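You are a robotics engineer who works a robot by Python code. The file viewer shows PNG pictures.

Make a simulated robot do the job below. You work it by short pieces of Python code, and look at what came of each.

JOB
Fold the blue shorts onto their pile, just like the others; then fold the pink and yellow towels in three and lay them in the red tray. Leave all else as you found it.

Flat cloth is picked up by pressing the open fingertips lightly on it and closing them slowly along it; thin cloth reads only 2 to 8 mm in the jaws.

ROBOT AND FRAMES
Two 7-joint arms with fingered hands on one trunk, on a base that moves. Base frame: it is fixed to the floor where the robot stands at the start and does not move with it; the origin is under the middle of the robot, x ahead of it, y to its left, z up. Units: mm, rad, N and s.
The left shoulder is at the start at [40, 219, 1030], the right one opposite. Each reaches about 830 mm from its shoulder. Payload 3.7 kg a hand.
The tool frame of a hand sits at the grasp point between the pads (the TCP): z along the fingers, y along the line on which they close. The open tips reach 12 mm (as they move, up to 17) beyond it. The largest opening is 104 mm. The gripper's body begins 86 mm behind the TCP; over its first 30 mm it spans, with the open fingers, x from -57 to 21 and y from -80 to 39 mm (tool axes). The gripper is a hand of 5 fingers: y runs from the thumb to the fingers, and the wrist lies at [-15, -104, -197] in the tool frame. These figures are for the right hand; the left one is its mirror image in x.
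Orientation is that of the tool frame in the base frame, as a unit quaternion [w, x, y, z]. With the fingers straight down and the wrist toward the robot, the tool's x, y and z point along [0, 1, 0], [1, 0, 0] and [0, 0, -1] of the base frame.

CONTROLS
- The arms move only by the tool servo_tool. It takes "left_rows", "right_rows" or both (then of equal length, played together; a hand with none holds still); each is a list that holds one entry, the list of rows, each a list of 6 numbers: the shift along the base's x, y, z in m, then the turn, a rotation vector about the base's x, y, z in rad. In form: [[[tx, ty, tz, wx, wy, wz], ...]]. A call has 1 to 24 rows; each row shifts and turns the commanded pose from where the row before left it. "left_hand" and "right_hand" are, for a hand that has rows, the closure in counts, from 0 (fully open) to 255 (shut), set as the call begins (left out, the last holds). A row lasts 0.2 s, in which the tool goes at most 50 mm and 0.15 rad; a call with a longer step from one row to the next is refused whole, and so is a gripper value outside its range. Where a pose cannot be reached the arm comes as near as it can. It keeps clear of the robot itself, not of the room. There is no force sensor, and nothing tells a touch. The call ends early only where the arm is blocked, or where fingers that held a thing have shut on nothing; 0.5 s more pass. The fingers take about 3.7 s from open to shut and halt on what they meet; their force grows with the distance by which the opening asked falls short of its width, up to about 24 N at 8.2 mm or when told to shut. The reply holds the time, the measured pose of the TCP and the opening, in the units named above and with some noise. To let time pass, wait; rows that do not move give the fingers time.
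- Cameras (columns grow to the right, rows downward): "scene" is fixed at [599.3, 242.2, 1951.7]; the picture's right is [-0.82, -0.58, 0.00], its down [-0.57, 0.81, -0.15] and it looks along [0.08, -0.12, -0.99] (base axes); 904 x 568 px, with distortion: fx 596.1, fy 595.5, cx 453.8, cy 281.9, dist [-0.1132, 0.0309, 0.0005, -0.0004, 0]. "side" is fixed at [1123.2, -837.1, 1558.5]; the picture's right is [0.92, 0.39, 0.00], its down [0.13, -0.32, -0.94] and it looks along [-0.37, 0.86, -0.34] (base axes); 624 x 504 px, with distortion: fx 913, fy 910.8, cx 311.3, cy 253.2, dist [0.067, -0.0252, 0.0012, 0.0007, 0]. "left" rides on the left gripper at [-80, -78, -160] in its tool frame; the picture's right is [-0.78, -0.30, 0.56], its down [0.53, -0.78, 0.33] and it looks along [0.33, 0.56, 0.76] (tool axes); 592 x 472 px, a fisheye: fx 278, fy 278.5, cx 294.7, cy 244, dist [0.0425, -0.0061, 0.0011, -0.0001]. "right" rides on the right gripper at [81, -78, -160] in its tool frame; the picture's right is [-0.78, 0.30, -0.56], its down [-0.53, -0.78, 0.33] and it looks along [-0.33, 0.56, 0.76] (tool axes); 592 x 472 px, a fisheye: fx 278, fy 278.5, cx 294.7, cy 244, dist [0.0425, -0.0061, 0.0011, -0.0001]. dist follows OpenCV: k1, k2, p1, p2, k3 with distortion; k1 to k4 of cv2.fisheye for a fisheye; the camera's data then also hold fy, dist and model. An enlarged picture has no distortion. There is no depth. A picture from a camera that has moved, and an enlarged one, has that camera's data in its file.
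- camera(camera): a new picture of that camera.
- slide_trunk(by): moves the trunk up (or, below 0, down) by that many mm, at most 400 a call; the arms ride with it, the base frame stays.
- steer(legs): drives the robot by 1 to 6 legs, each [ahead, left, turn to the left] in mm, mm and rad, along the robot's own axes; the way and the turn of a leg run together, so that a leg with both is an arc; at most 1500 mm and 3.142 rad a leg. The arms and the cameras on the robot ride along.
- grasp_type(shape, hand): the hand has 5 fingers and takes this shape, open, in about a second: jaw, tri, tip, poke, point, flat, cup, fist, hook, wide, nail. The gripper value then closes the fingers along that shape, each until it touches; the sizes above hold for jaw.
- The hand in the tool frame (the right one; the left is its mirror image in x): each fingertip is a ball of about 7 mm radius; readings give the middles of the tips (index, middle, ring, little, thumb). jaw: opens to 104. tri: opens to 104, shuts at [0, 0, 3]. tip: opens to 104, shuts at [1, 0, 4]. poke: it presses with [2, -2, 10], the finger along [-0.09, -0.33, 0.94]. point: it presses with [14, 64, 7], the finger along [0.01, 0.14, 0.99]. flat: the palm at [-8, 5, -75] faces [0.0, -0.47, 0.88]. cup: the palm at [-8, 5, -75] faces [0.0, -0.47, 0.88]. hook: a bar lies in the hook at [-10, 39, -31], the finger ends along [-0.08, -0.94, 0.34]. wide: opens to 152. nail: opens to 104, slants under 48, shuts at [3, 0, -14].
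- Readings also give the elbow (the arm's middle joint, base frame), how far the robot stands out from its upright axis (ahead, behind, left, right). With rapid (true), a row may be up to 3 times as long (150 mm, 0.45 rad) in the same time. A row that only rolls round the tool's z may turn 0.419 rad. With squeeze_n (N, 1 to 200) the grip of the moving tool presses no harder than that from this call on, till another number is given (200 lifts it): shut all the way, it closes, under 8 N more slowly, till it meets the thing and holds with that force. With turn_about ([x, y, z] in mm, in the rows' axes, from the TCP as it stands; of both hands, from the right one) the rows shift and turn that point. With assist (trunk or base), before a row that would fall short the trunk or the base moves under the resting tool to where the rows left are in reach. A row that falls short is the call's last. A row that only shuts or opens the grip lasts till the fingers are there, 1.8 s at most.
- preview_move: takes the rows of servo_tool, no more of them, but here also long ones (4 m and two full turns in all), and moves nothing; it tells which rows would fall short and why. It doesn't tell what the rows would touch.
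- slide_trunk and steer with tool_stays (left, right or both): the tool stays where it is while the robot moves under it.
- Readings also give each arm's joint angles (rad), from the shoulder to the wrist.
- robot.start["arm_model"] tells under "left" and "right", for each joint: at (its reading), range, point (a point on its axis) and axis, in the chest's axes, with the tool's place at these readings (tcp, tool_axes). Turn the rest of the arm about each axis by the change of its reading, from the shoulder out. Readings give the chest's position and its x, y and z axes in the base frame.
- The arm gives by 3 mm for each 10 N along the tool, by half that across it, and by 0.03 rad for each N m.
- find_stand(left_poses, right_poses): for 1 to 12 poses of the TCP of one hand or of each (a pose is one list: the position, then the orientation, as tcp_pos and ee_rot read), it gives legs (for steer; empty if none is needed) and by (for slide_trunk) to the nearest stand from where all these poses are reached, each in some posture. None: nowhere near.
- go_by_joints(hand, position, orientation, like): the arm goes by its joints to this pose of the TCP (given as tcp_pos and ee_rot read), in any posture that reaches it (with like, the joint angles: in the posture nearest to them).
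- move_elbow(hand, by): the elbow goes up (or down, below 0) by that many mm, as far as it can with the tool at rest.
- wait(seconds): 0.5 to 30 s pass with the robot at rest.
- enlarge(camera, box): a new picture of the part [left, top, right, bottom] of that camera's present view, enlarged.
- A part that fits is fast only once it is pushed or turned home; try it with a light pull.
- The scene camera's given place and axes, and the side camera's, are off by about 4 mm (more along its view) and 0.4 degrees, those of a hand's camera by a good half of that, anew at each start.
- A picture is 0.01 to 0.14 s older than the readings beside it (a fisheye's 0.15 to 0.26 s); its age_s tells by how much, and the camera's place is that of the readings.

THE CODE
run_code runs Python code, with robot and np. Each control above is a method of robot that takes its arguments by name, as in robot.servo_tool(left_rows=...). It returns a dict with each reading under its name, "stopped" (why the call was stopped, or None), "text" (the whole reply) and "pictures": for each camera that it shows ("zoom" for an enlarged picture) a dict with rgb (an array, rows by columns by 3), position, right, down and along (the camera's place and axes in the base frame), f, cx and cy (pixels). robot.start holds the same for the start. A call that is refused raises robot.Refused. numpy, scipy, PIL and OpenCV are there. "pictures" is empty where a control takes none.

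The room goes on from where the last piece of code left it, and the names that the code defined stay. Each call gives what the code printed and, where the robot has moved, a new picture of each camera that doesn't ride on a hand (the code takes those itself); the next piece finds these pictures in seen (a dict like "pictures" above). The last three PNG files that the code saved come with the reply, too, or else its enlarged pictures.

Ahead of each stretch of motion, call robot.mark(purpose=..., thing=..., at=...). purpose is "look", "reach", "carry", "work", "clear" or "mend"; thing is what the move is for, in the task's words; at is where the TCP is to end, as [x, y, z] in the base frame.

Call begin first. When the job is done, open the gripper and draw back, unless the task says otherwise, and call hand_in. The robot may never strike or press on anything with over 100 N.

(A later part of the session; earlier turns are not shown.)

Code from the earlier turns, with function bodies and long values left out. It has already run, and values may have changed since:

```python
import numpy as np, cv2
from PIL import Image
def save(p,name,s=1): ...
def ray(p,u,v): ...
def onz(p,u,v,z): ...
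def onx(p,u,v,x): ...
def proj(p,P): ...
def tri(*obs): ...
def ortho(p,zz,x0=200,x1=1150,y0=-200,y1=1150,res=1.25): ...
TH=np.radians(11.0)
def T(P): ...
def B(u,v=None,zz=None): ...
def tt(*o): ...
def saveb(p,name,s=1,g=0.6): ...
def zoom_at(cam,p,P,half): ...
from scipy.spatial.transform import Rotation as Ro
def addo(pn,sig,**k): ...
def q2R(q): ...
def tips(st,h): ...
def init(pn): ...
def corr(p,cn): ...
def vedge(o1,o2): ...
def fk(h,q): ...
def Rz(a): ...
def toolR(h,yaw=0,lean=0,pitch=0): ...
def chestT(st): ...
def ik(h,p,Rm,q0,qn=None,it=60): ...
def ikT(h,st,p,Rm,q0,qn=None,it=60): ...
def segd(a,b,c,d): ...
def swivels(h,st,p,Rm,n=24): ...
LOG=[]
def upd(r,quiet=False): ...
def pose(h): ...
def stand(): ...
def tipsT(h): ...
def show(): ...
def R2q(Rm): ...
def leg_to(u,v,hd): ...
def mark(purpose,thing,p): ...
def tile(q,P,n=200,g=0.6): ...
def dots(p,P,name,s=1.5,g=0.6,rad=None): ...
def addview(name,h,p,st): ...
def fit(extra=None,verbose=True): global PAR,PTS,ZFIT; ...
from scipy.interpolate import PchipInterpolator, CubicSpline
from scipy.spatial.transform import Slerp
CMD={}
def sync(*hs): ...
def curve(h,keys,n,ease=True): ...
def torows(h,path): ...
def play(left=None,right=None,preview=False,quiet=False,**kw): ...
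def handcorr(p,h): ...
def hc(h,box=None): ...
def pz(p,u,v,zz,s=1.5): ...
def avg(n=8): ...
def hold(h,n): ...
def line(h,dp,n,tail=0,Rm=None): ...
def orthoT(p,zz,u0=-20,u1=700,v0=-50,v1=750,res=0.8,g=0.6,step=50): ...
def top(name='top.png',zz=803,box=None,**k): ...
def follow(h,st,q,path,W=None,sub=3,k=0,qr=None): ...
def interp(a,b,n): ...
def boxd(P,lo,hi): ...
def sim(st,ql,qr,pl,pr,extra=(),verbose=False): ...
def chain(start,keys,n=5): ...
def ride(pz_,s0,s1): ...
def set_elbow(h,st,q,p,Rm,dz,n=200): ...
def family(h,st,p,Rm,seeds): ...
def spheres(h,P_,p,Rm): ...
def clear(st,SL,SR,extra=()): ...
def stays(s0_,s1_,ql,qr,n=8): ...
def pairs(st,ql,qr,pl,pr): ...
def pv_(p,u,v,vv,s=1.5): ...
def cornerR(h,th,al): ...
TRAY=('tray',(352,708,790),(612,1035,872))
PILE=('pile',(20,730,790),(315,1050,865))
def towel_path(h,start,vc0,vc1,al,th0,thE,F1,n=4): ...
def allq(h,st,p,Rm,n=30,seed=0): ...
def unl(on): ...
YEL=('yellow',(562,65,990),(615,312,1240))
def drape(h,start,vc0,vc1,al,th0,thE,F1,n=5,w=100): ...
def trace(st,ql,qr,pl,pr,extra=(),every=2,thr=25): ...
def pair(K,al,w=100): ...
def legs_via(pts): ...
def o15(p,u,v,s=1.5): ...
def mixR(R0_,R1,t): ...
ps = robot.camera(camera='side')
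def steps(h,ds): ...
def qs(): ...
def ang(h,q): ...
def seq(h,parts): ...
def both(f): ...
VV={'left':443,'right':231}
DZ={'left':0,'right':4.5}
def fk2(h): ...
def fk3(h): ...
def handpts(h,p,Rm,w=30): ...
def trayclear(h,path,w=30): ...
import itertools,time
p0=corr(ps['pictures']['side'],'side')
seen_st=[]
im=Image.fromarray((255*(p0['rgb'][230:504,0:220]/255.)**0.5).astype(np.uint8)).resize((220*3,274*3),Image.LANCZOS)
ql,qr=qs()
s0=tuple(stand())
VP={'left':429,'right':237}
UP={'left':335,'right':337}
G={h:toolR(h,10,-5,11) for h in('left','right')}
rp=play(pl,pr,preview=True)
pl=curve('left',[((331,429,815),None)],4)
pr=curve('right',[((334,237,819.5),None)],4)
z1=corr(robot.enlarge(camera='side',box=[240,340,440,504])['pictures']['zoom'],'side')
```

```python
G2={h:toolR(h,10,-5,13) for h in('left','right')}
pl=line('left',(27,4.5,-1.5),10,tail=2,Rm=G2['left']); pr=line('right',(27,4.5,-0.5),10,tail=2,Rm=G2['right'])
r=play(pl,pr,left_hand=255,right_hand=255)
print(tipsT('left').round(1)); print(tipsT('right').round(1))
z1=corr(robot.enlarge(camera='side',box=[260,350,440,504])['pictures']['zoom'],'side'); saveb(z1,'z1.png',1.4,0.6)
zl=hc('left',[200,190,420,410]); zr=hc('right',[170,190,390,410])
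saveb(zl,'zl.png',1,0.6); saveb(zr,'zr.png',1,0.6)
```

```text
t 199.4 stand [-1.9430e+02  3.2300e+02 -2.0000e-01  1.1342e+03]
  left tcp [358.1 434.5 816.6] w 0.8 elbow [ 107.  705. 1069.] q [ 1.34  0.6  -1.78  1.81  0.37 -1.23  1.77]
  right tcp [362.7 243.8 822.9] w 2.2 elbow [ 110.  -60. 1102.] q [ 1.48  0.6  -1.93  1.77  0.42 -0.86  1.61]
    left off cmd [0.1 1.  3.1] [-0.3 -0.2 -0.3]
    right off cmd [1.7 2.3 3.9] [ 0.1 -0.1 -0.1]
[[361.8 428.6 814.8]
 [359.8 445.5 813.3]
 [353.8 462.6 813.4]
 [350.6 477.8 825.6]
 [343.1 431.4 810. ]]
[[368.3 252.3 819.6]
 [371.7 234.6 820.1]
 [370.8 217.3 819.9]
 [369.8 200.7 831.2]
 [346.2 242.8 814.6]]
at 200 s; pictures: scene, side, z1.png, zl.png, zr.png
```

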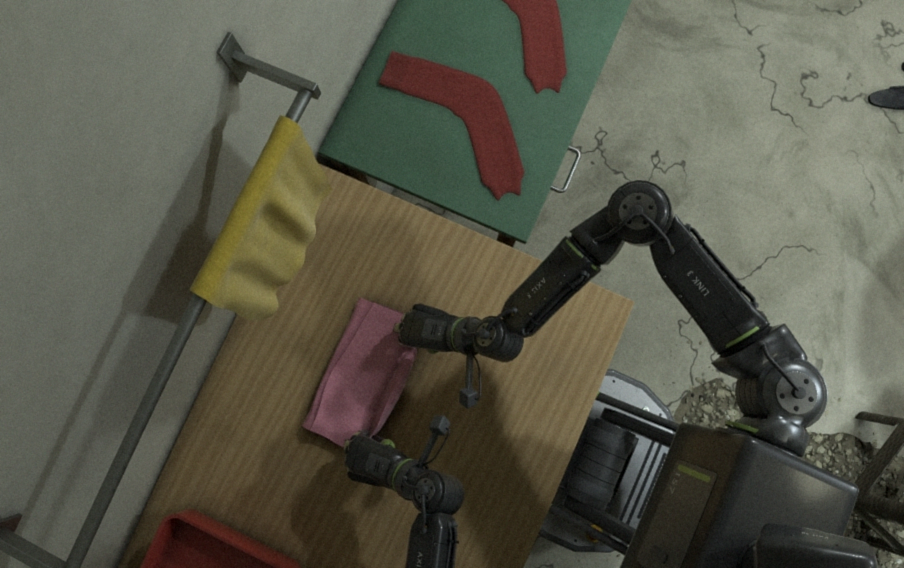

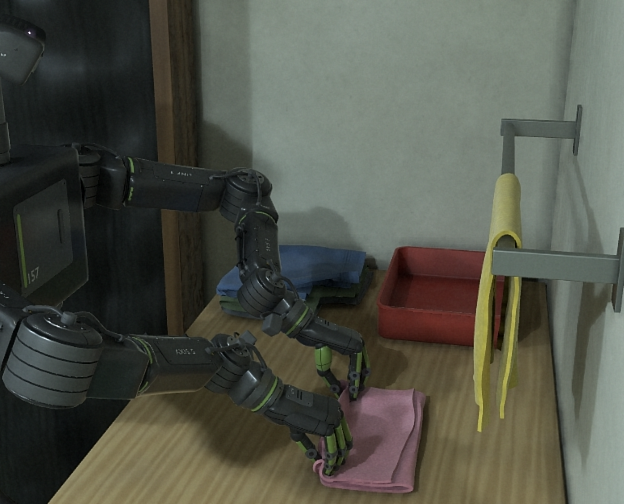

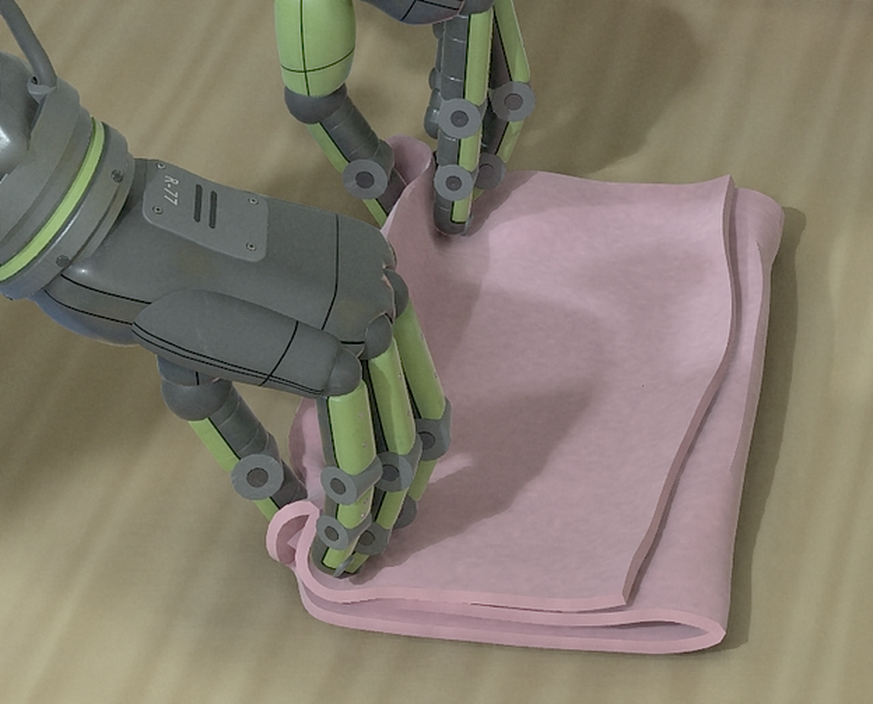

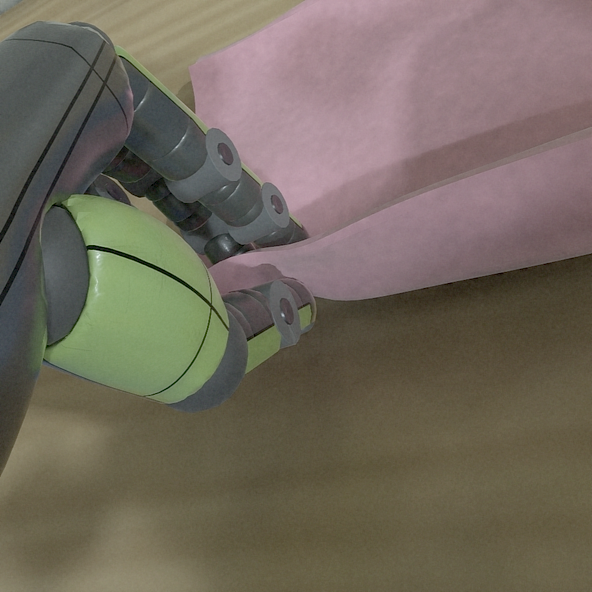

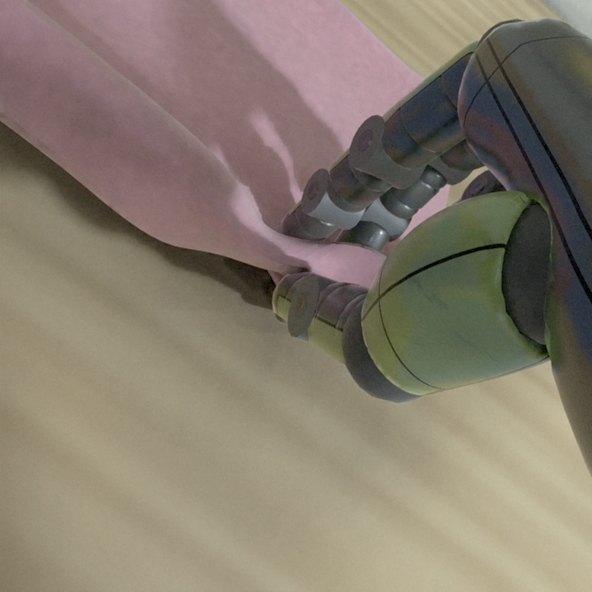

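```python
ql,qr=qs(); s0=tuple(stand())
G={h:toolR(h,10,-5,18) for h in('left','right')}
def lf(h):
    p=CMD[h][0]; d=DZ[h]; du=p[0]-358
    return seq(h,[([(p+[0,0,6],None)],2,False),([((372+du,p[1],875+d),None),((410+du,p[1],945+d),G[h]),((438+du,p[1],1025+d),G[h])],11,True)])
pl,pr=both(lf)
print(sim(s0,ql,qr,pl,pr,extra=[TRAY,PILE,YEL])[2:])
rp=play(pl,pr,preview=True)
if 'every row is in reach' in rp['text']:
    mark('carry','pink towel',(445,778,830))
    r=play(pl,pr)
    z1=corr(robot.enlarge(camera='side',box=[300,250,500,470])['pictures']['zoom'],'side'); saveb(z1,'z1.png',1.6,0.6)
    zl=hc('left'); zr=hc('right')
    saveb(zl,'zl.png',1.3,0.6); saveb(zr,'zr.png',1.3,0.6)
```

```text
({'door': 248, 'wall': 215, 'table': 107, 'rail': 154, 'arms': 16, 'chest': 190, 'tray': 210, 'pile': 140, 'yellow': 88, 'err': 0, 'liml': 67, 'limr': 64}, (array([ 125.,  689., 1170.]), array([ 112.,  -50., 1212.])))
every row is in reach
left fingertips at the last pose, as now bent (base frame): [[737.0, 437.0, 1023.0], [731.0, 453.0, 1022.0], [723.0, 467.0, 1022.0], [716.0, 482.0, 1034.0], [719.0, 436.0, 1018.0]]
right fingertips at the last pose, as now bent (base frame): [[776.0, 264.0, 1027.0], [783.0, 247.0, 1027.0], [785.0, 229.0, 1027.0], [787.0, 212.0, 1038.0], [760.0, 250.0, 1023.0]]
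t 202.8 stand [-1.9430e+02  3.2300e+02 -2.0000e-01  1.1303e+03]
  left tcp [ 438.4  434.7 1025.2] w 0.0 elbow [ 121.  691. 1169.] q [ 1.71  0.55 -1.6   1.64  0.77 -1.27  1.42]
  right tcp [ 442.6  242.6 1029.5] w 0.0 elbow [ 107.  -45. 1217.] q [ 1.9   0.55 -1.88  1.58  1.02 -0.81  1.21]
    left off cmd [0.4 1.2 0.2] [-0.1 -0.1 -0.2]
    right off cmd [ 1.6  1.1 -0. ] [-0.2  0.2 -0.1]
at 205 s; pictures: scene, side, z1.png, zl.png, zr.png
```

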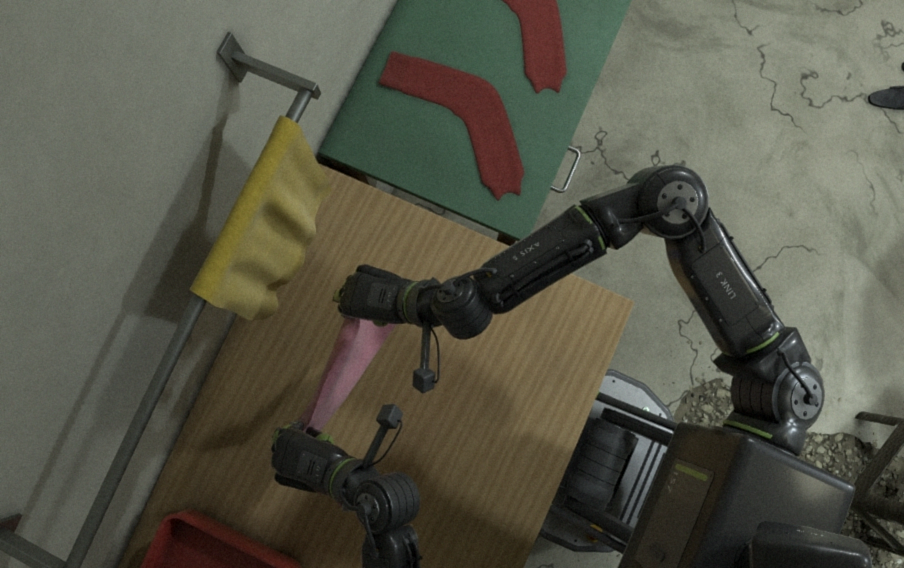

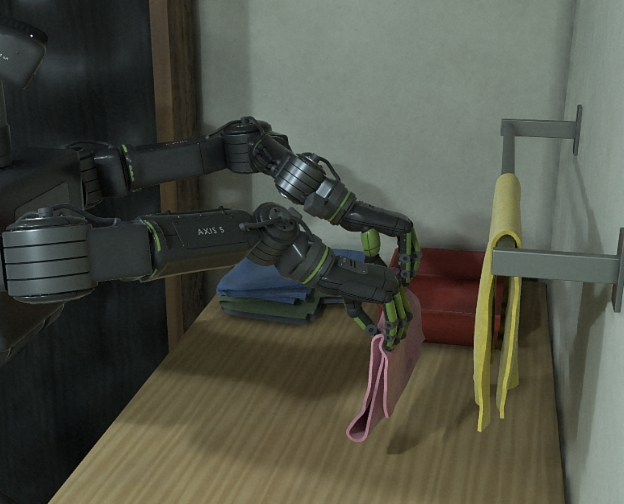

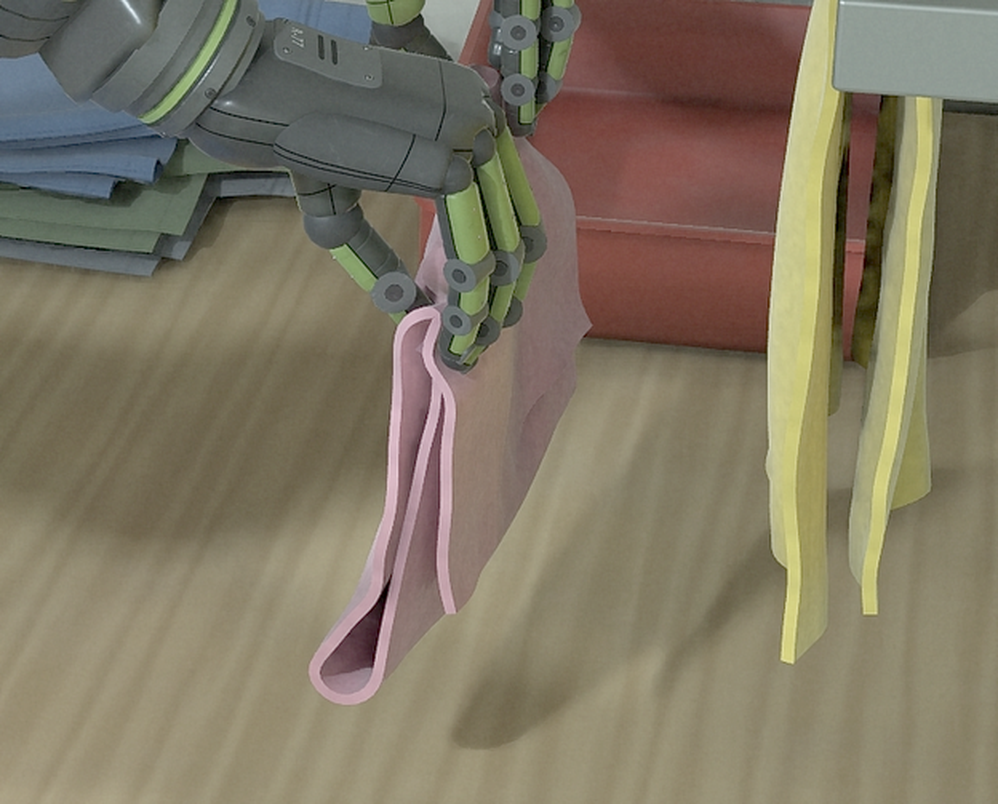

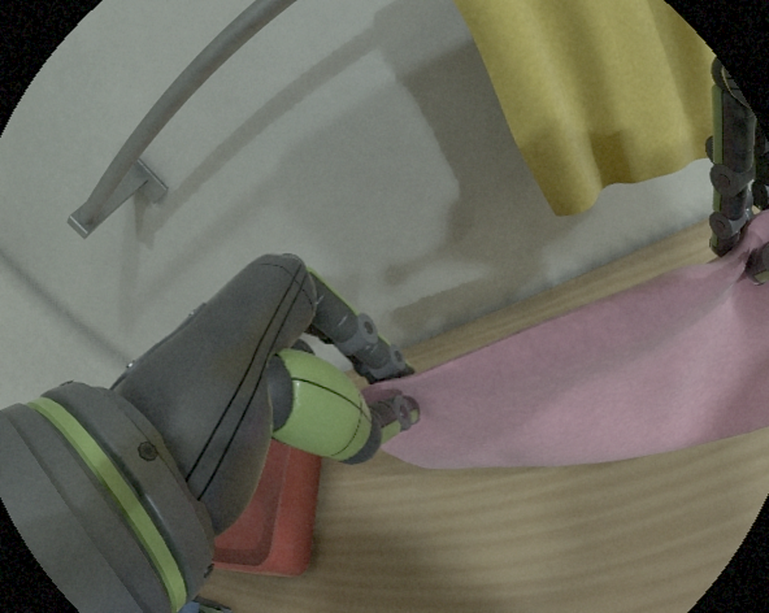

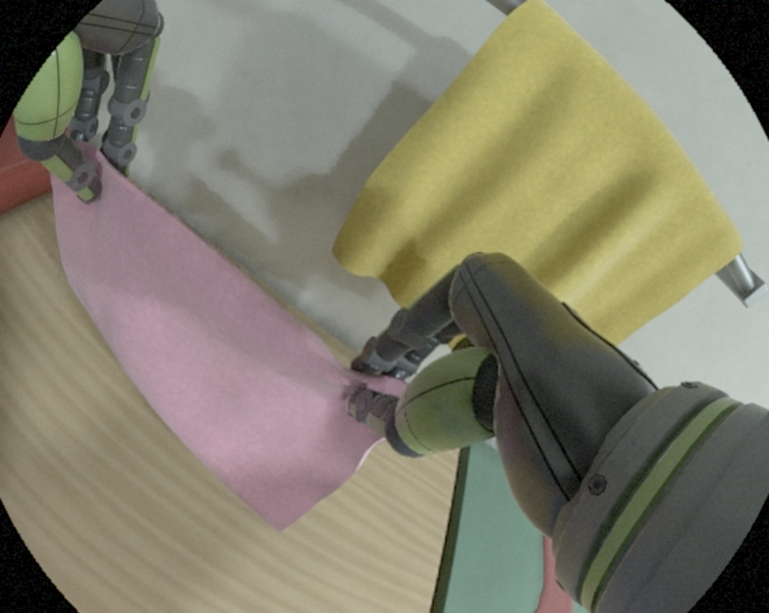

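```python
zc=corr(robot.enlarge(camera='scene',box=[250,270,450,470])['pictures']['zoom'],'scene'); saveb(zc,'zc.png',1,0.6)
print('R bottom',o15 if False else '', tt((z1,345/1.6,700/1.6),(zr,282/1.3,530/1.3)))
for a,b in [(345,702),(312,670),(449,612),(420,312)]: print(pv_(z1,a,b,208,1.6))
for a,b in [(578,380),(590,328)]: print(pv_(z1,a,b,474,1.6))
ql,qr=qs(); s0=tuple(stand())
sD=(-100,480,26,s0[3])
for t in np.linspace(0,1,5):
    st=tuple(np.array(s0)*(1-t)+np.array(sD)*t)
    a_,b_=ride(CMD['left'],s0,st),ride(CMD['right'],s0,st)
    print(a_[0].round(),b_[0].round(),sim(st,ql,qr,[a_],[b_],extra=[TRAY,PILE,YEL])[2:])
```

```text
R bottom  (array([404., 214., 866.]), [4.0, 4.0])
[408.6 208.  870.5]
[395.6 208.  882.9]
[447.3 208.  914.3]
[ 433.2  208.  1036.9]
[471.6 474.  884.5]
[475.8 474.  910.7]
[ 438.  434. 1025.] [ 441.  242. 1030.] ({'door': 265, 'wall': 215, 'table': 292, 'rail': 154, 'arms': 16, 'chest': 188, 'tray': 284, 'pile': 240, 'yellow': 88, 'err': 0, 'liml': 73, 'limr': 69}, (array([ 125.,  689., 1168.]), array([ 111.,  -49., 1216.])))
[ 445.  544. 1025.] [ 470.  354. 1030.] ({'door': 201, 'wall': 181, 'table': 290, 'rail': 127, 'arms': 16, 'chest': 188, 'tray': 198, 'pile': 236, 'yellow': 54, 'err': 0, 'liml': 73, 'limr': 69}, (array([ 105.,  763., 1168.]), array([ 175.,   28., 1216.])))
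[ 444.  652. 1025.] [ 490.  466. 1030.] ({'door': 142, 'wall': 156, 'table': 279, 'rail': 108, 'arms': 16, 'chest': 188, 'tray': 146, 'pile': 201, 'yellow': 106, 'err': 0, 'liml': 73, 'limr': 69}, (array([  81.,  831., 1168.]), array([ 234.,  109., 1216.])))
[ 435.  757. 1025.] [ 502.  577. 1030.] ({'door': 89, 'wall': 120, 'table': 275, 'rail': 97, 'arms': 16, 'chest': 188, 'tray': 142, 'pile': 187, 'yellow': 181, 'err': 0, 'liml': 73, 'limr': 69}, (array([  54.,  893., 1168.]), array([ 289.,  193., 1216.])))
[ 419.  858. 1025.] [ 506.  687. 1030.] ({'door': 44, 'wall': 64, 'table': 275, 'rail': 91, 'arms': 16, 'chest': 188, 'tray': 142, 'pile': 177, 'yellow': 158, 'err': 0, 'liml': 73, 'limr': 69}, (array([  25.,  949., 1168.]), array([ 338.,  281., 1216.])))
at 205 s; pictures: zc.png
```

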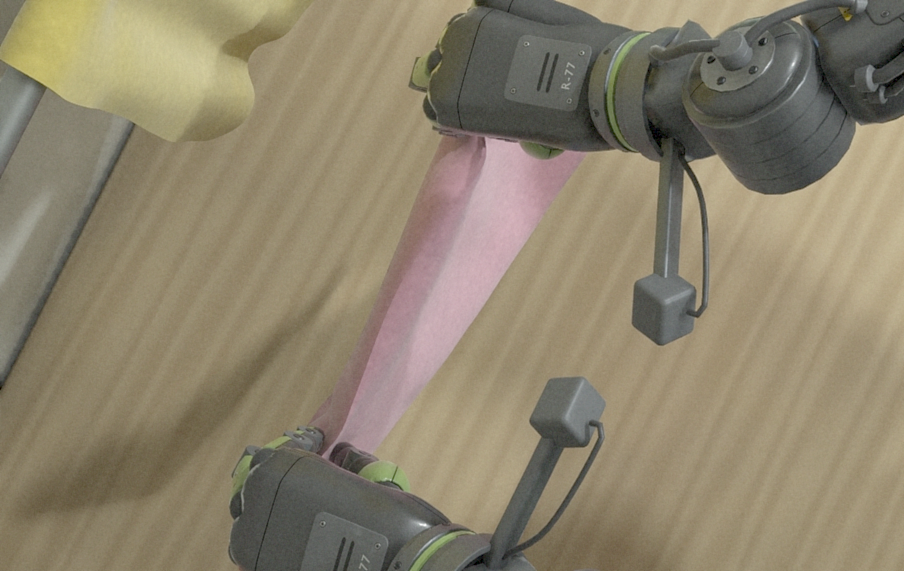

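```python
t0=time.time(); res=[]
up={h:chain(CMD[h],[(CMD[h][0]+[8,0,32],toolR(h,10,-5,30))],3) for h in('left','right')}
a,b,w_,e_=sim(s0,ql,qr,up['left'],up['right']); print(w_)
VT={'left':875+96-4,'right':875-96}
def traypath(h,start,n=3):
    ex={'left':0,'right':30}[h]; d=DZ[h]
    return chain(start,[((575+ex,VT[h],1040+d),toolR(h,10,-5,38)),((578+ex,VT[h],960+d),toolR(h,10,-5,38)),((545+ex,VT[h],945+d),toolR(h,10,-5,34)),((485+ex/2,VT[h],885+d),toolR(h,10,-5,18)),((430,VT[h],826+d),toolR(h,10,-5,3))],n)
for su,sv_,hd,cz in itertools.product((-110,-85,-60),(450,475,500),(20,25,30),(s0[3],)):
      st=(su,sv_,hd,cz)
      rd={h:ride(up[h][-1],s0,st) for h in up}
      pt={h:[rd[h]]+traypath(h,rd[h]) for h in up}
      a2,b2,w_,e_=sim(st,a,b,pt['left'],pt['right'],extra=[PILE,YEL])
      sc=min(w_['door'],w_['wall'],w_['liml'],w_['limr'],w_['rail'],40+w_['err']*10)
      res.append((sc,st,w_,e_))
res.sort(key=lambda x:-x[0])
for x in res[:8]: print(x)
print(trayclear('left',pt['left'],20),trayclear('right',pt['right'],20))
```

```text
{'door': 261, 'wall': 215, 'table': 293, 'rail': 139, 'arms': 16, 'chest': 190, 'err': 0, 'liml': 72, 'limr': 69}
(28, (-60, 500, 25, np.float64(1130.3)), {'door': 49, 'wall': 28, 'table': 132, 'rail': 51, 'arms': 9, 'chest': 150, 'pile': 62, 'yellow': 117, 'err': 0, 'liml': 34, 'limr': 48}, (array([  53.,  983., 1154.]), array([ 357.,  444., 1089.])))
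(27, (-85, 500, 20, np.float64(1130.3)), {'door': 45, 'wall': 27, 'table': 132, 'rail': 58, 'arms': 9, 'chest': 140, 'pile': 62, 'yellow': 158, 'err': 0, 'liml': 37, 'limr': 36}, (array([  50.,  986., 1147.]), array([ 312.,  442., 1087.])))
(26, (-60, 475, 20, np.float64(1130.3)), {'door': 64, 'wall': 39, 'table': 132, 'rail': 48, 'arms': 9, 'chest': 133, 'pile': 62, 'yellow': 133, 'err': 0, 'liml': 26, 'limr': 28}, (array([  56.,  971., 1159.]), array([ 324.,  441., 1083.])))
(20, (-110, 500, 20, np.float64(1130.3)), {'door': 37, 'wall': 39, 'table': 132, 'rail': 66, 'arms': 9, 'chest': 138, 'pile': 62, 'yellow': 183, 'err': -2, 'liml': 48, 'limr': 32}, (array([  42.,  974., 1130.]), array([ 286.,  444., 1087.])))
(20, (-85, 475, 20, np.float64(1130.3)), {'door': 58, 'wall': 46, 'table': 132, 'rail': 58, 'arms': 9, 'chest': 132, 'pile': 62, 'yellow': 158, 'err': -2, 'liml': 35, 'limr': 25}, (array([  48.,  962., 1142.]), array([ 298.,  442., 1083.])))
(20, (-85, 500, 25, np.float64(1130.3)), {'door': 38, 'wall': 38, 'table': 132, 'rail': 62, 'arms': 9, 'chest': 151, 'pile': 62, 'yellow': 142, 'err': -2, 'liml': 42, 'limr': 49}, (array([  44.,  973., 1137.]), array([ 333.,  443., 1090.])))
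(20, (-60, 475, 25, np.float64(1130.3)), {'door': 64, 'wall': 46, 'table': 132, 'rail': 51, 'arms': 9, 'chest': 143, 'pile': 62, 'yellow': 117, 'err': -2, 'liml': 29, 'limr': 40}, (array([  51.,  959., 1149.]), array([ 346.,  442., 1086.])))
(20, (-60, 500, 30, np.float64(1130.3)), {'door': 34, 'wall': 33, 'table': 132, 'rail': 58, 'arms': 7, 'chest': 161, 'pile': 62, 'yellow': 104, 'err': -2, 'liml': 36, 'limr': 60}, (array([  48.,  969., 1143.]), array([ 377.,  448., 1092.])))
8 13
at 205 s; pictures: none, as the robot has not moved
```

```python
pl,pr=both(lambda h:curve(h,[(CMD[h][0]+[8,0,32],toolR(h,10,-5,30))],4))
r=play(pl,pr,quiet=True)
leg=leg_to(-84,490,23); print(leg)
r=upd(robot.steer(legs=[leg])); sync()
zl=hc('left'); zr=hc('right')
saveb(zl,'zl.png',1.5,0.6); saveb(zr,'zr.png',1.5,0.6)
```

```text
[142.16764120117955, 142.81667314168052, 0.40441194567807204]
t 208.3 stand [ -81.9  493.1   22.8 1132.6]
  left tcp [ 464.8  843.8 1057.5] w 0.0 elbow [  60.  956. 1174.] q [ 1.72  0.56 -1.63  1.73  0.54 -1.28  1.53]
  right tcp [ 542.8  668.3 1061.5] w 0.0 elbow [ 338.  252. 1208.] q [ 1.87  0.61 -1.83  1.69  0.68 -0.81  1.41]
at 210 s; pictures: scene, side, zl.png, zr.png
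```

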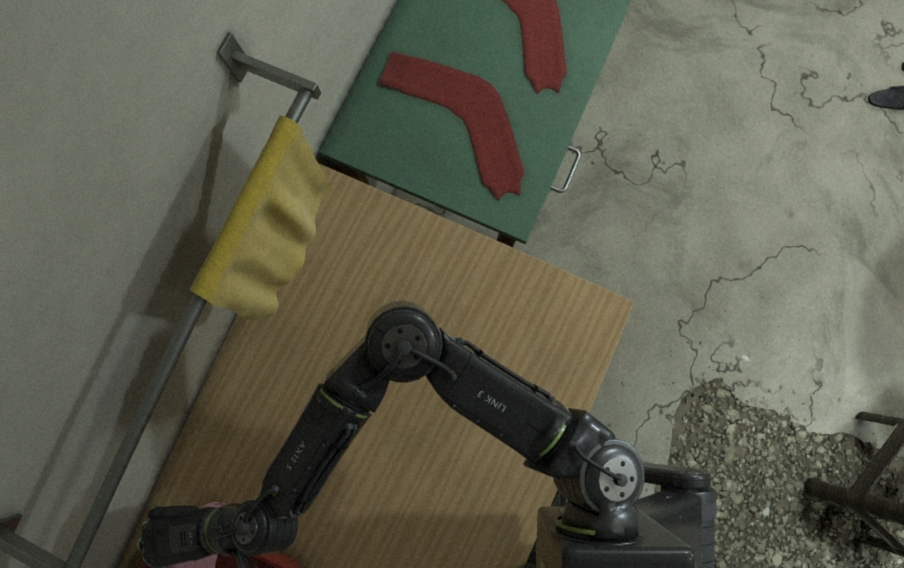

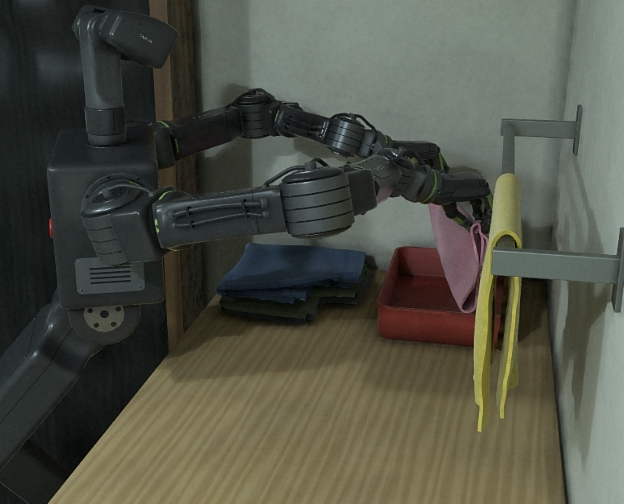

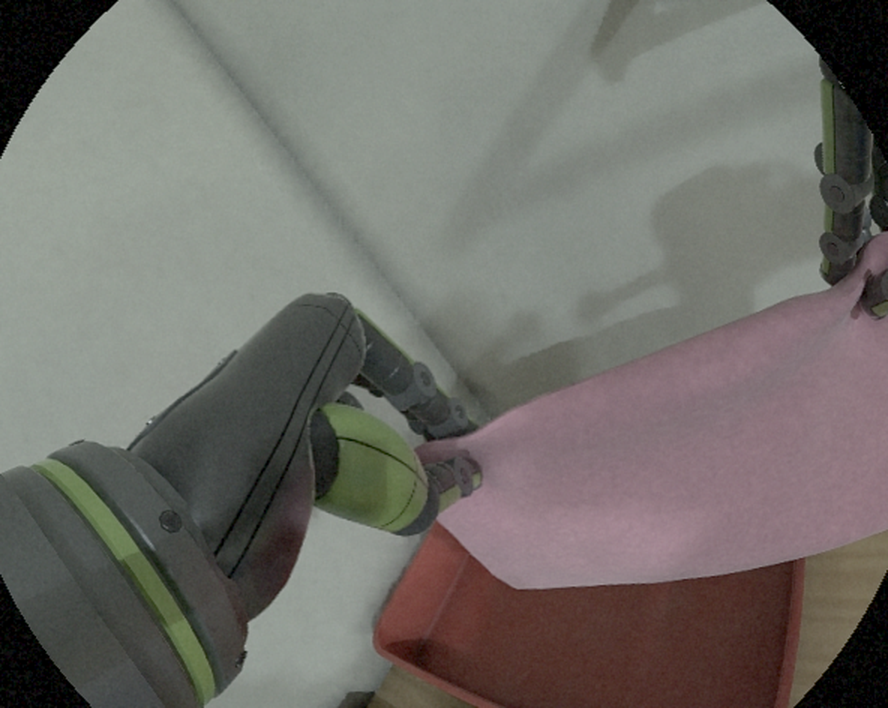

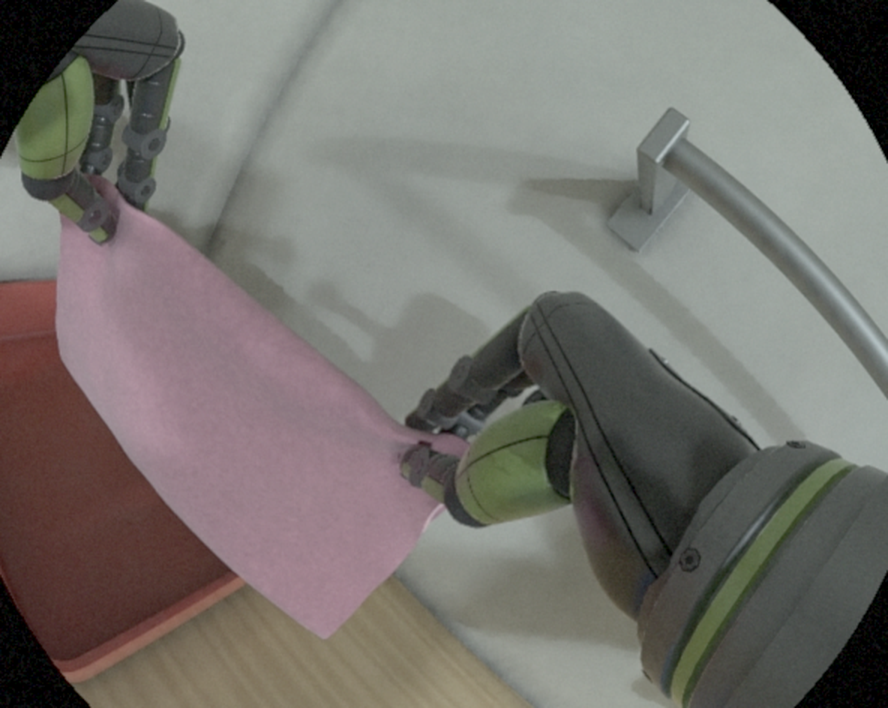

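```python
pS2=corr(robot.camera(camera='side')['pictures']['side'],'side')
print('bottom L',tt((zl,520/1.5,588/1.5),(zr,62/1.5,360/1.5)))
print('bottom R',tt((zr,325/1.5,637/1.5),(pS2,468,312)))
for z in (858,865):
    print(z,'L cam: left rim',pz(zl,440,527,z),pz(zl,385,622,z),'right rim',pz(zl,793,570,z),pz(zl,778,700,z),'near rim',pz(zl,420,668,z),pz(zl,490,703,z))
    print(z,'R cam: left rim',pz(zr,5,285,z),pz(zr,52,284,z),'right rim',pz(zr,235,573,z),pz(zr,90,654,z),'near rim',pz(zr,5,580,z),pz(zr,40,640,z))
print('floor left',pz(zl,468,555,803),pz(zl,425,643,803),pz(zr,5,340,803),pz(zr,52,333,803))
```

```text
bottom L (array([434., 835., 975.]), [4.2, 4.2])
bottom R (array([534., 631., 895.]), [5.4, 5.4])
858 L cam: left rim [ 512.5 1043.6  858. ] [ 392.7 1048.3  858. ] right rim [498.3 701.  858. ] [412.3 700.3 858. ] near rim [367.4 977.1 858. ] [365.5 896.  858. ]
858 R cam: left rim [ 431.7 1077.2  858. ] [ 486.7 1073.4  858. ] right rim [522.6 708.4 858. ] [398.  708.4 858. ] near rim [367.8 774.4 858. ] [372.8 729.9 858. ]
865 L cam: left rim [ 509.3 1035.9  865. ] [ 392.2 1040.4  865. ] right rim [495.4 701.1 865. ] [411.4 700.4 865. ] near rim [367.5 970.9 865. ] [365.7 891.7 865. ]
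865 R cam: left rim [ 430.5 1067.3  865. ] [ 484.3 1063.6  865. ] right rim [519.4 706.9 865. ] [397.6 706.9 865. ] near rim [368.1 771.4 865. ] [372.9 727.9 865. ]
floor left [ 507.1 1038.2  803. ] [ 393.5 1036.6  803. ] [ 429.4 1053.7  803. ] [ 487.6 1055.4  803. ]
at 211 s; pictures: none, as the robot has not moved
```

```python
ql,qr=qs(); s0=tuple(stand())
VT={'left':968,'right':778.5}; EX={'left':0,'right':30}
def ov(h):
    p=CMD[h][0]; d=DZ[h]; tgt=np.array([575+EX[h],VT[h],985+d]); Rm=toolR(h,10,-5,38)
    mid=p+(tgt-p)*0.85; mid[2]=1048+d
    return curve(h,[(mid,mixR(CMD[h][1],Rm,0.85)),(tgt,Rm)],14)
pl,pr=both(ov)
print(sim(s0,ql,qr,pl,pr,extra=[PILE,YEL])[2:]); trace(s0,ql,qr,pl,pr,extra=[PILE],every=2)
print([round(np.linalg.norm(a[0]-b[0])) for a,b in zip(pl,pr)])
rp=play(pl,pr,preview=True)
```

```text
({'door': 54, 'wall': 47, 'table': 221, 'rail': 54, 'arms': 2, 'chest': 148, 'pile': 169, 'yellow': 146, 'err': 0, 'liml': 78, 'limr': 43}, (array([  81.,  947., 1123.]), array([ 329.,  437., 1142.])))
[ 483.  864. 1057.] [ 1.7   0.59 -1.64  1.65  0.53 -1.15  1.47] [  59.  963. 1169.] | [ 1.84  0.53 -1.82  1.62  0.64 -0.86  1.47] [ 349.  280. 1205.] 0 {}
[ 507.  892. 1056.] [ 1.69  0.61 -1.64  1.53  0.54 -0.95  1.39] [  56.  966. 1163.] | [ 1.81  0.41 -1.81  1.49  0.59 -0.92  1.53] [ 351.  318. 1200.] 0 {}
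[ 532.  919. 1054.] [ 1.67  0.6  -1.65  1.37  0.58 -0.72  1.27] [  57.  966. 1158.] | [ 1.78  0.28 -1.81  1.35  0.54 -0.99  1.58] [ 348.  360. 1193.] 0 {}
[ 552.  942. 1050.] [ 1.66  0.59 -1.68  1.21  0.68 -0.49  1.13] [  61.  963. 1155.] | [ 1.75  0.16 -1.82  1.21  0.5  -1.06  1.64] [ 340.  397. 1184.] 0 {}
[ 564.  956. 1040.] [ 1.65  0.56 -1.74  1.08  0.8  -0.32  1.02] [  68.  957. 1153.] | [ 1.71  0.1  -1.83  1.11  0.46 -1.07  1.67] [ 335.  417. 1172.] 0 {}
[ 572.  964. 1010.] [ 1.6   0.53 -1.76  0.99  0.81 -0.21  0.99] [  76.  952. 1138.] | [ 1.66  0.06 -1.86  1.05  0.41 -1.07  1.72] [ 332.  430. 1155.] 0 {}
[575. 968. 985.] [ 1.55  0.51 -1.76  0.92  0.79 -0.14  0.99] [  81.  947. 1123.] | [ 1.62  0.03 -1.87  1.02  0.38 -1.07  1.76] [ 329.  437. 1142.] 0 {}
[191, 190, 188, 187, 186, 186, 186, 187, 188, 189, 190, 190, 191, 192]
every row is in reach
left fingertips at the last pose, as now bent (base frame): [[771.0, 985.0, 985.0], [769.0, 998.0, 983.0], [757.0, 1017.0, 983.0], [746.0, 1030.0, 993.0], [755.0, 987.0, 974.0]]
right fingertips at the last pose, as now bent (base frame): [[836.0, 820.0, 990.0], [841.0, 804.0, 988.0], [842.0, 786.0, 987.0], [843.0, 768.0, 997.0], [823.0, 810.0, 981.0]]
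at 211 s; pictures: scene, side
```

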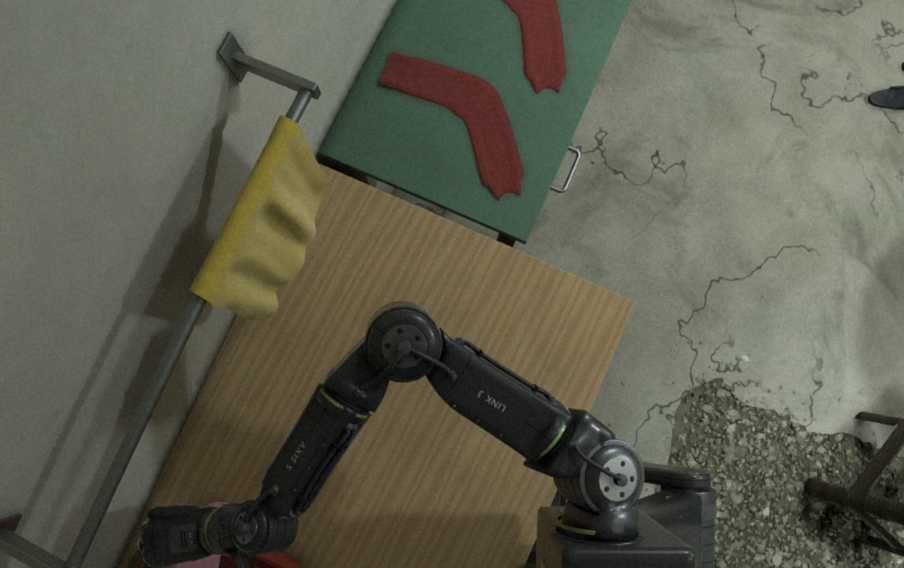

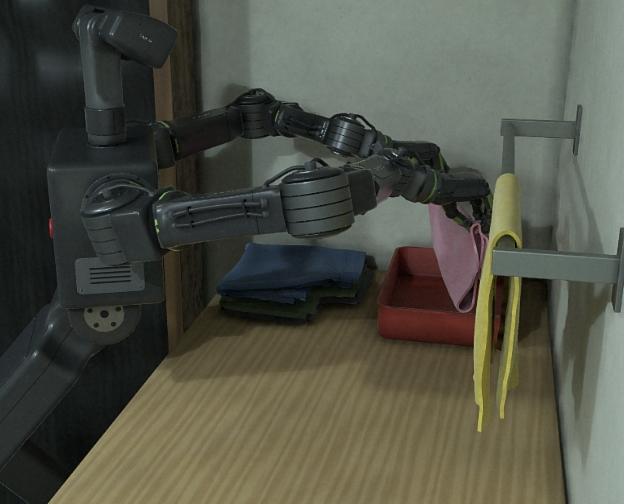

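```python
def duo_now():
    a,b=CMD['left'][0].copy(),CMD['right'][0].copy(); b[2]-=4.5; c=(a+b)/2; d=a-b
    return c,np.degrees(np.arctan2(-d[0],d[1])),np.hypot(d[0],d[1]),d[2]
def duo(keys,n,ease=True,start=None):
    """keys: (centre, line yaw, separation, Rleft, Rright)"""
    c,yw,sp,dz=duo_now() if start is None else start[:4]
    R0=(CMD['left'][1],CMD['right'][1]) if start is None else start[4:]
    X=[np.r_[c,yw,sp,dz]]+[np.r_[k[0],k[1],k[2],0] for k in keys]; X=np.array(X)
    rl=Ro.from_matrix([R0[0]]+[k[3] for k in keys]); rr=Ro.from_matrix([R0[1]]+[k[4] for k in keys])
    d=np.maximum(np.linalg.norm(np.diff(X[:,:3],axis=0),axis=1),250*np.maximum((rl[1:]*rl[:-1].inv()).magnitude(),(rr[1:]*rr[:-1].inv()).magnitude()))+1e-6
    t=np.r_[0,np.cumsum(d)]/d.sum(); s_=np.arange(1,n+1)/n
    if ease: s_=0.5*s_+0.5*(0.5-0.5*np.cos(np.pi*s_))
    s_=np.clip(s_,0,t[-1]); Y=PchipInterpolator(t,X)(s_); L=Slerp(t,rl)(s_).as_matrix(); Rr=Slerp(t,rr)(s_).as_matrix(); pl=[];pr=[]
    for y,a,b in zip(Y,L,Rr):
        e=np.array([-np.sin(np.radians(y[3]))*y[4],np.cos(np.radians(y[3]))*y[4],y[5]])/2
        pl.append((y[:3]+e,a)); pr.append((y[:3]-e+[0,0,4.5],b))
    return pl,pr
def KK(c,line,yaw,lean,pitch,sp=192): return (np.array(c,float),line,sp,toolR('left',yaw,lean,pitch),toolR('right',yaw,lean,pitch))
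print(duo_now())
pl,pr=duo([KK((577,858,1048),11,13,-7,37),KK((590,873,985),9,10,-7,38)],14)
print(sim(s0,ql,qr,pl,pr,extra=[PILE,YEL])[2:])
rp=play(pl,pr,preview=True)
if 'every row is in reach' in rp['text']:
    r=play(pl,pr)
    zl=hc('left'); zr=hc('right')
    saveb(zl,'zl.png',1.5,0.6); saveb(zr,'zr.png',1.5,0.6)
    z1=corr(robot.enlarge(camera='side',box=[380,180,560,360])['pictures']['zoom'],'side'); saveb(z1,'z1.png',1.4,0.6)
```

```text
(array([ 503.81918319,  756.0576768 , 1057.25      ]), np.float64(23.948021741710857), np.float64(192.02801878892572), np.float64(0.5))
({'door': 52, 'wall': 45, 'table': 220, 'rail': 54, 'arms': 16, 'chest': 150, 'pile': 168, 'yellow': 145, 'err': 0, 'liml': 72, 'limr': 46}, (array([  83.,  946., 1130.]), array([ 333.,  429., 1140.])))
every row is in reach
left fingertips at the last pose, as now bent (base frame): [[771.0, 985.0, 984.0], [769.0, 997.0, 983.0], [757.0, 1017.0, 982.0], [746.0, 1030.0, 992.0], [755.0, 986.0, 973.0]]
right fingertips at the last pose, as now bent (base frame): [[836.0, 820.0, 990.0], [840.0, 804.0, 988.0], [842.0, 786.0, 986.0], [843.0, 767.0, 996.0], [823.0, 809.0, 981.0]]
t 214.6 stand [ -81.9  493.    22.8 1134.1]
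  left tcp [574.8 967.2 985.5] w 0.0 elbow [  78.  945. 1126.] q [ 1.56  0.51 -1.78  0.9   0.95 -0.1   0.86]
  right tcp [604.5 777.7 989.7] w 0.0 elbow [ 327.  425. 1141.] q [ 1.61  0.06 -1.86  1.04  0.34 -1.04  1.79]
    left off cmd [-0.2 -0.6  0.5] [ 0.1 -0.   0.2]
    right off cmd [-0.5 -0.4  0.2] [ 0.2 -0.2  0.2]
at 215 s; pictures: scene, side, zl.png, zr.png, z1.png
```

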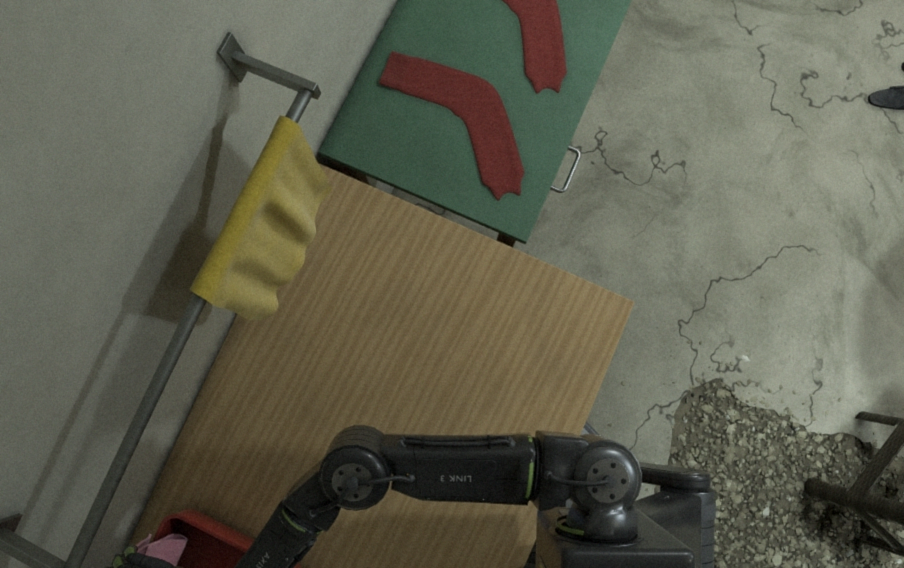

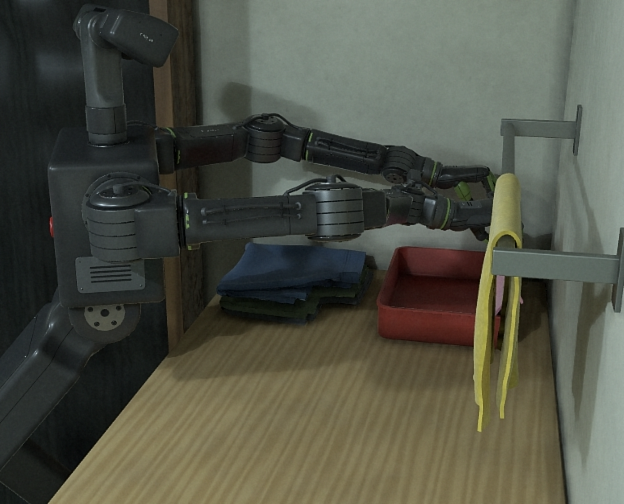

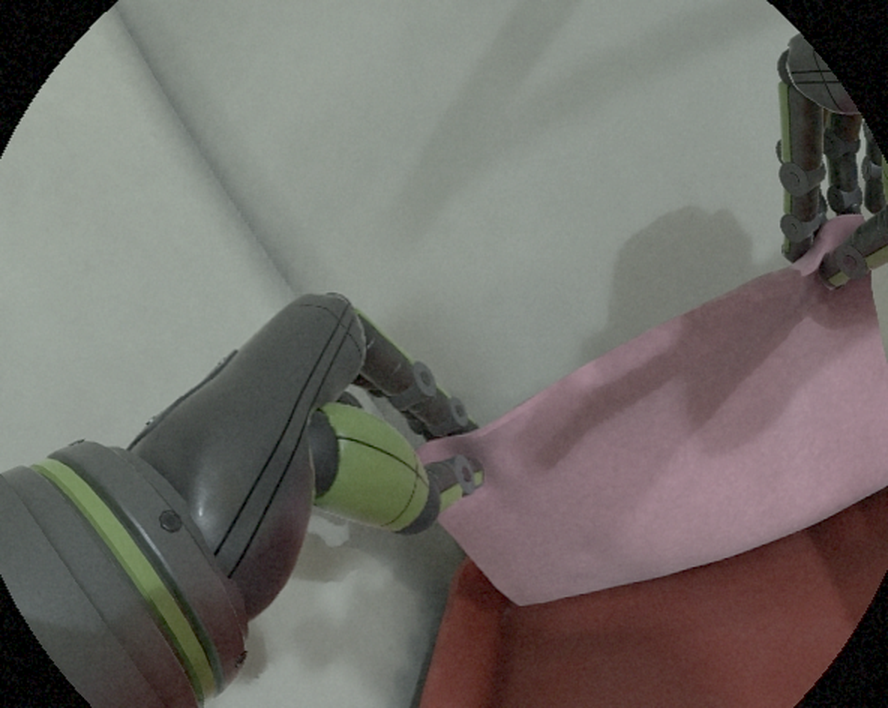

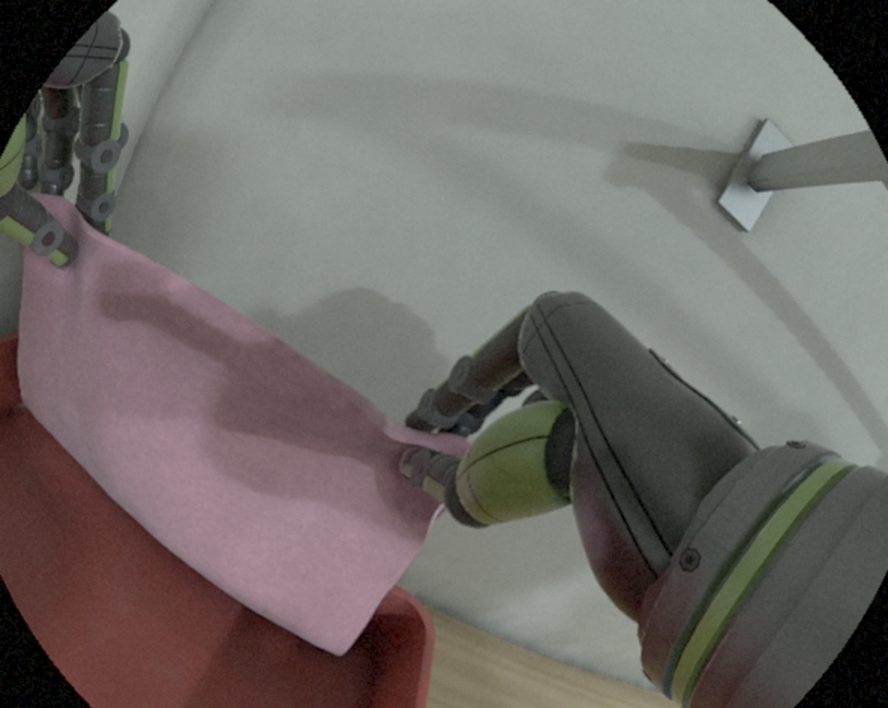

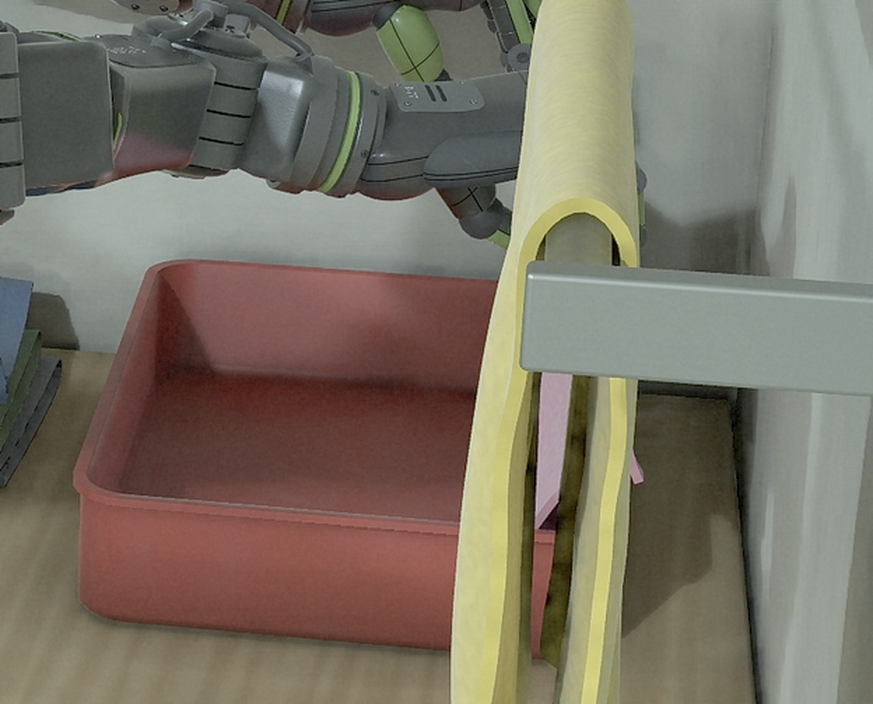

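```python
zc=corr(robot.enlarge(camera='scene',box=[110,490,230,568])['pictures']['zoom'],'scene'); saveb(zc,'zc.png',1,0.6)
print('bottom L',tt((zl,520/1.5,605/1.5),(zr,24/1.5,402/1.5)))
print([pv_(zl,520,605,vv) for vv in (1000,1008,1016)])
print([pv_(zr,342,655,vv) for vv in (735,745,755)])
print('flap corner',[pv_(z1,638,484,vv,1.4) for vv in (745,755)])
print('far rim',pz(zr,400,590,862),pz(zl,470,565,862))
```

```text
bottom L (array([553., 980., 885.]), [3.4, 3.4])
[array([ 575.6, 1000. ,  847.2]), array([ 585.7, 1008. ,  832.6]), array([ 595.8, 1016. ,  818. ])]
[array([612.6, 735. , 790. ]), array([587.8, 745. , 829.1]), array([562.9, 755. , 868.2])]
flap corner [array([634.1, 745. , 874.7]), array([634.5, 755. , 870.5])]
far rim [635.6 729.9 862. ] [ 609.4 1036.5  862. ]
at 215 s; pictures: zc.png
```

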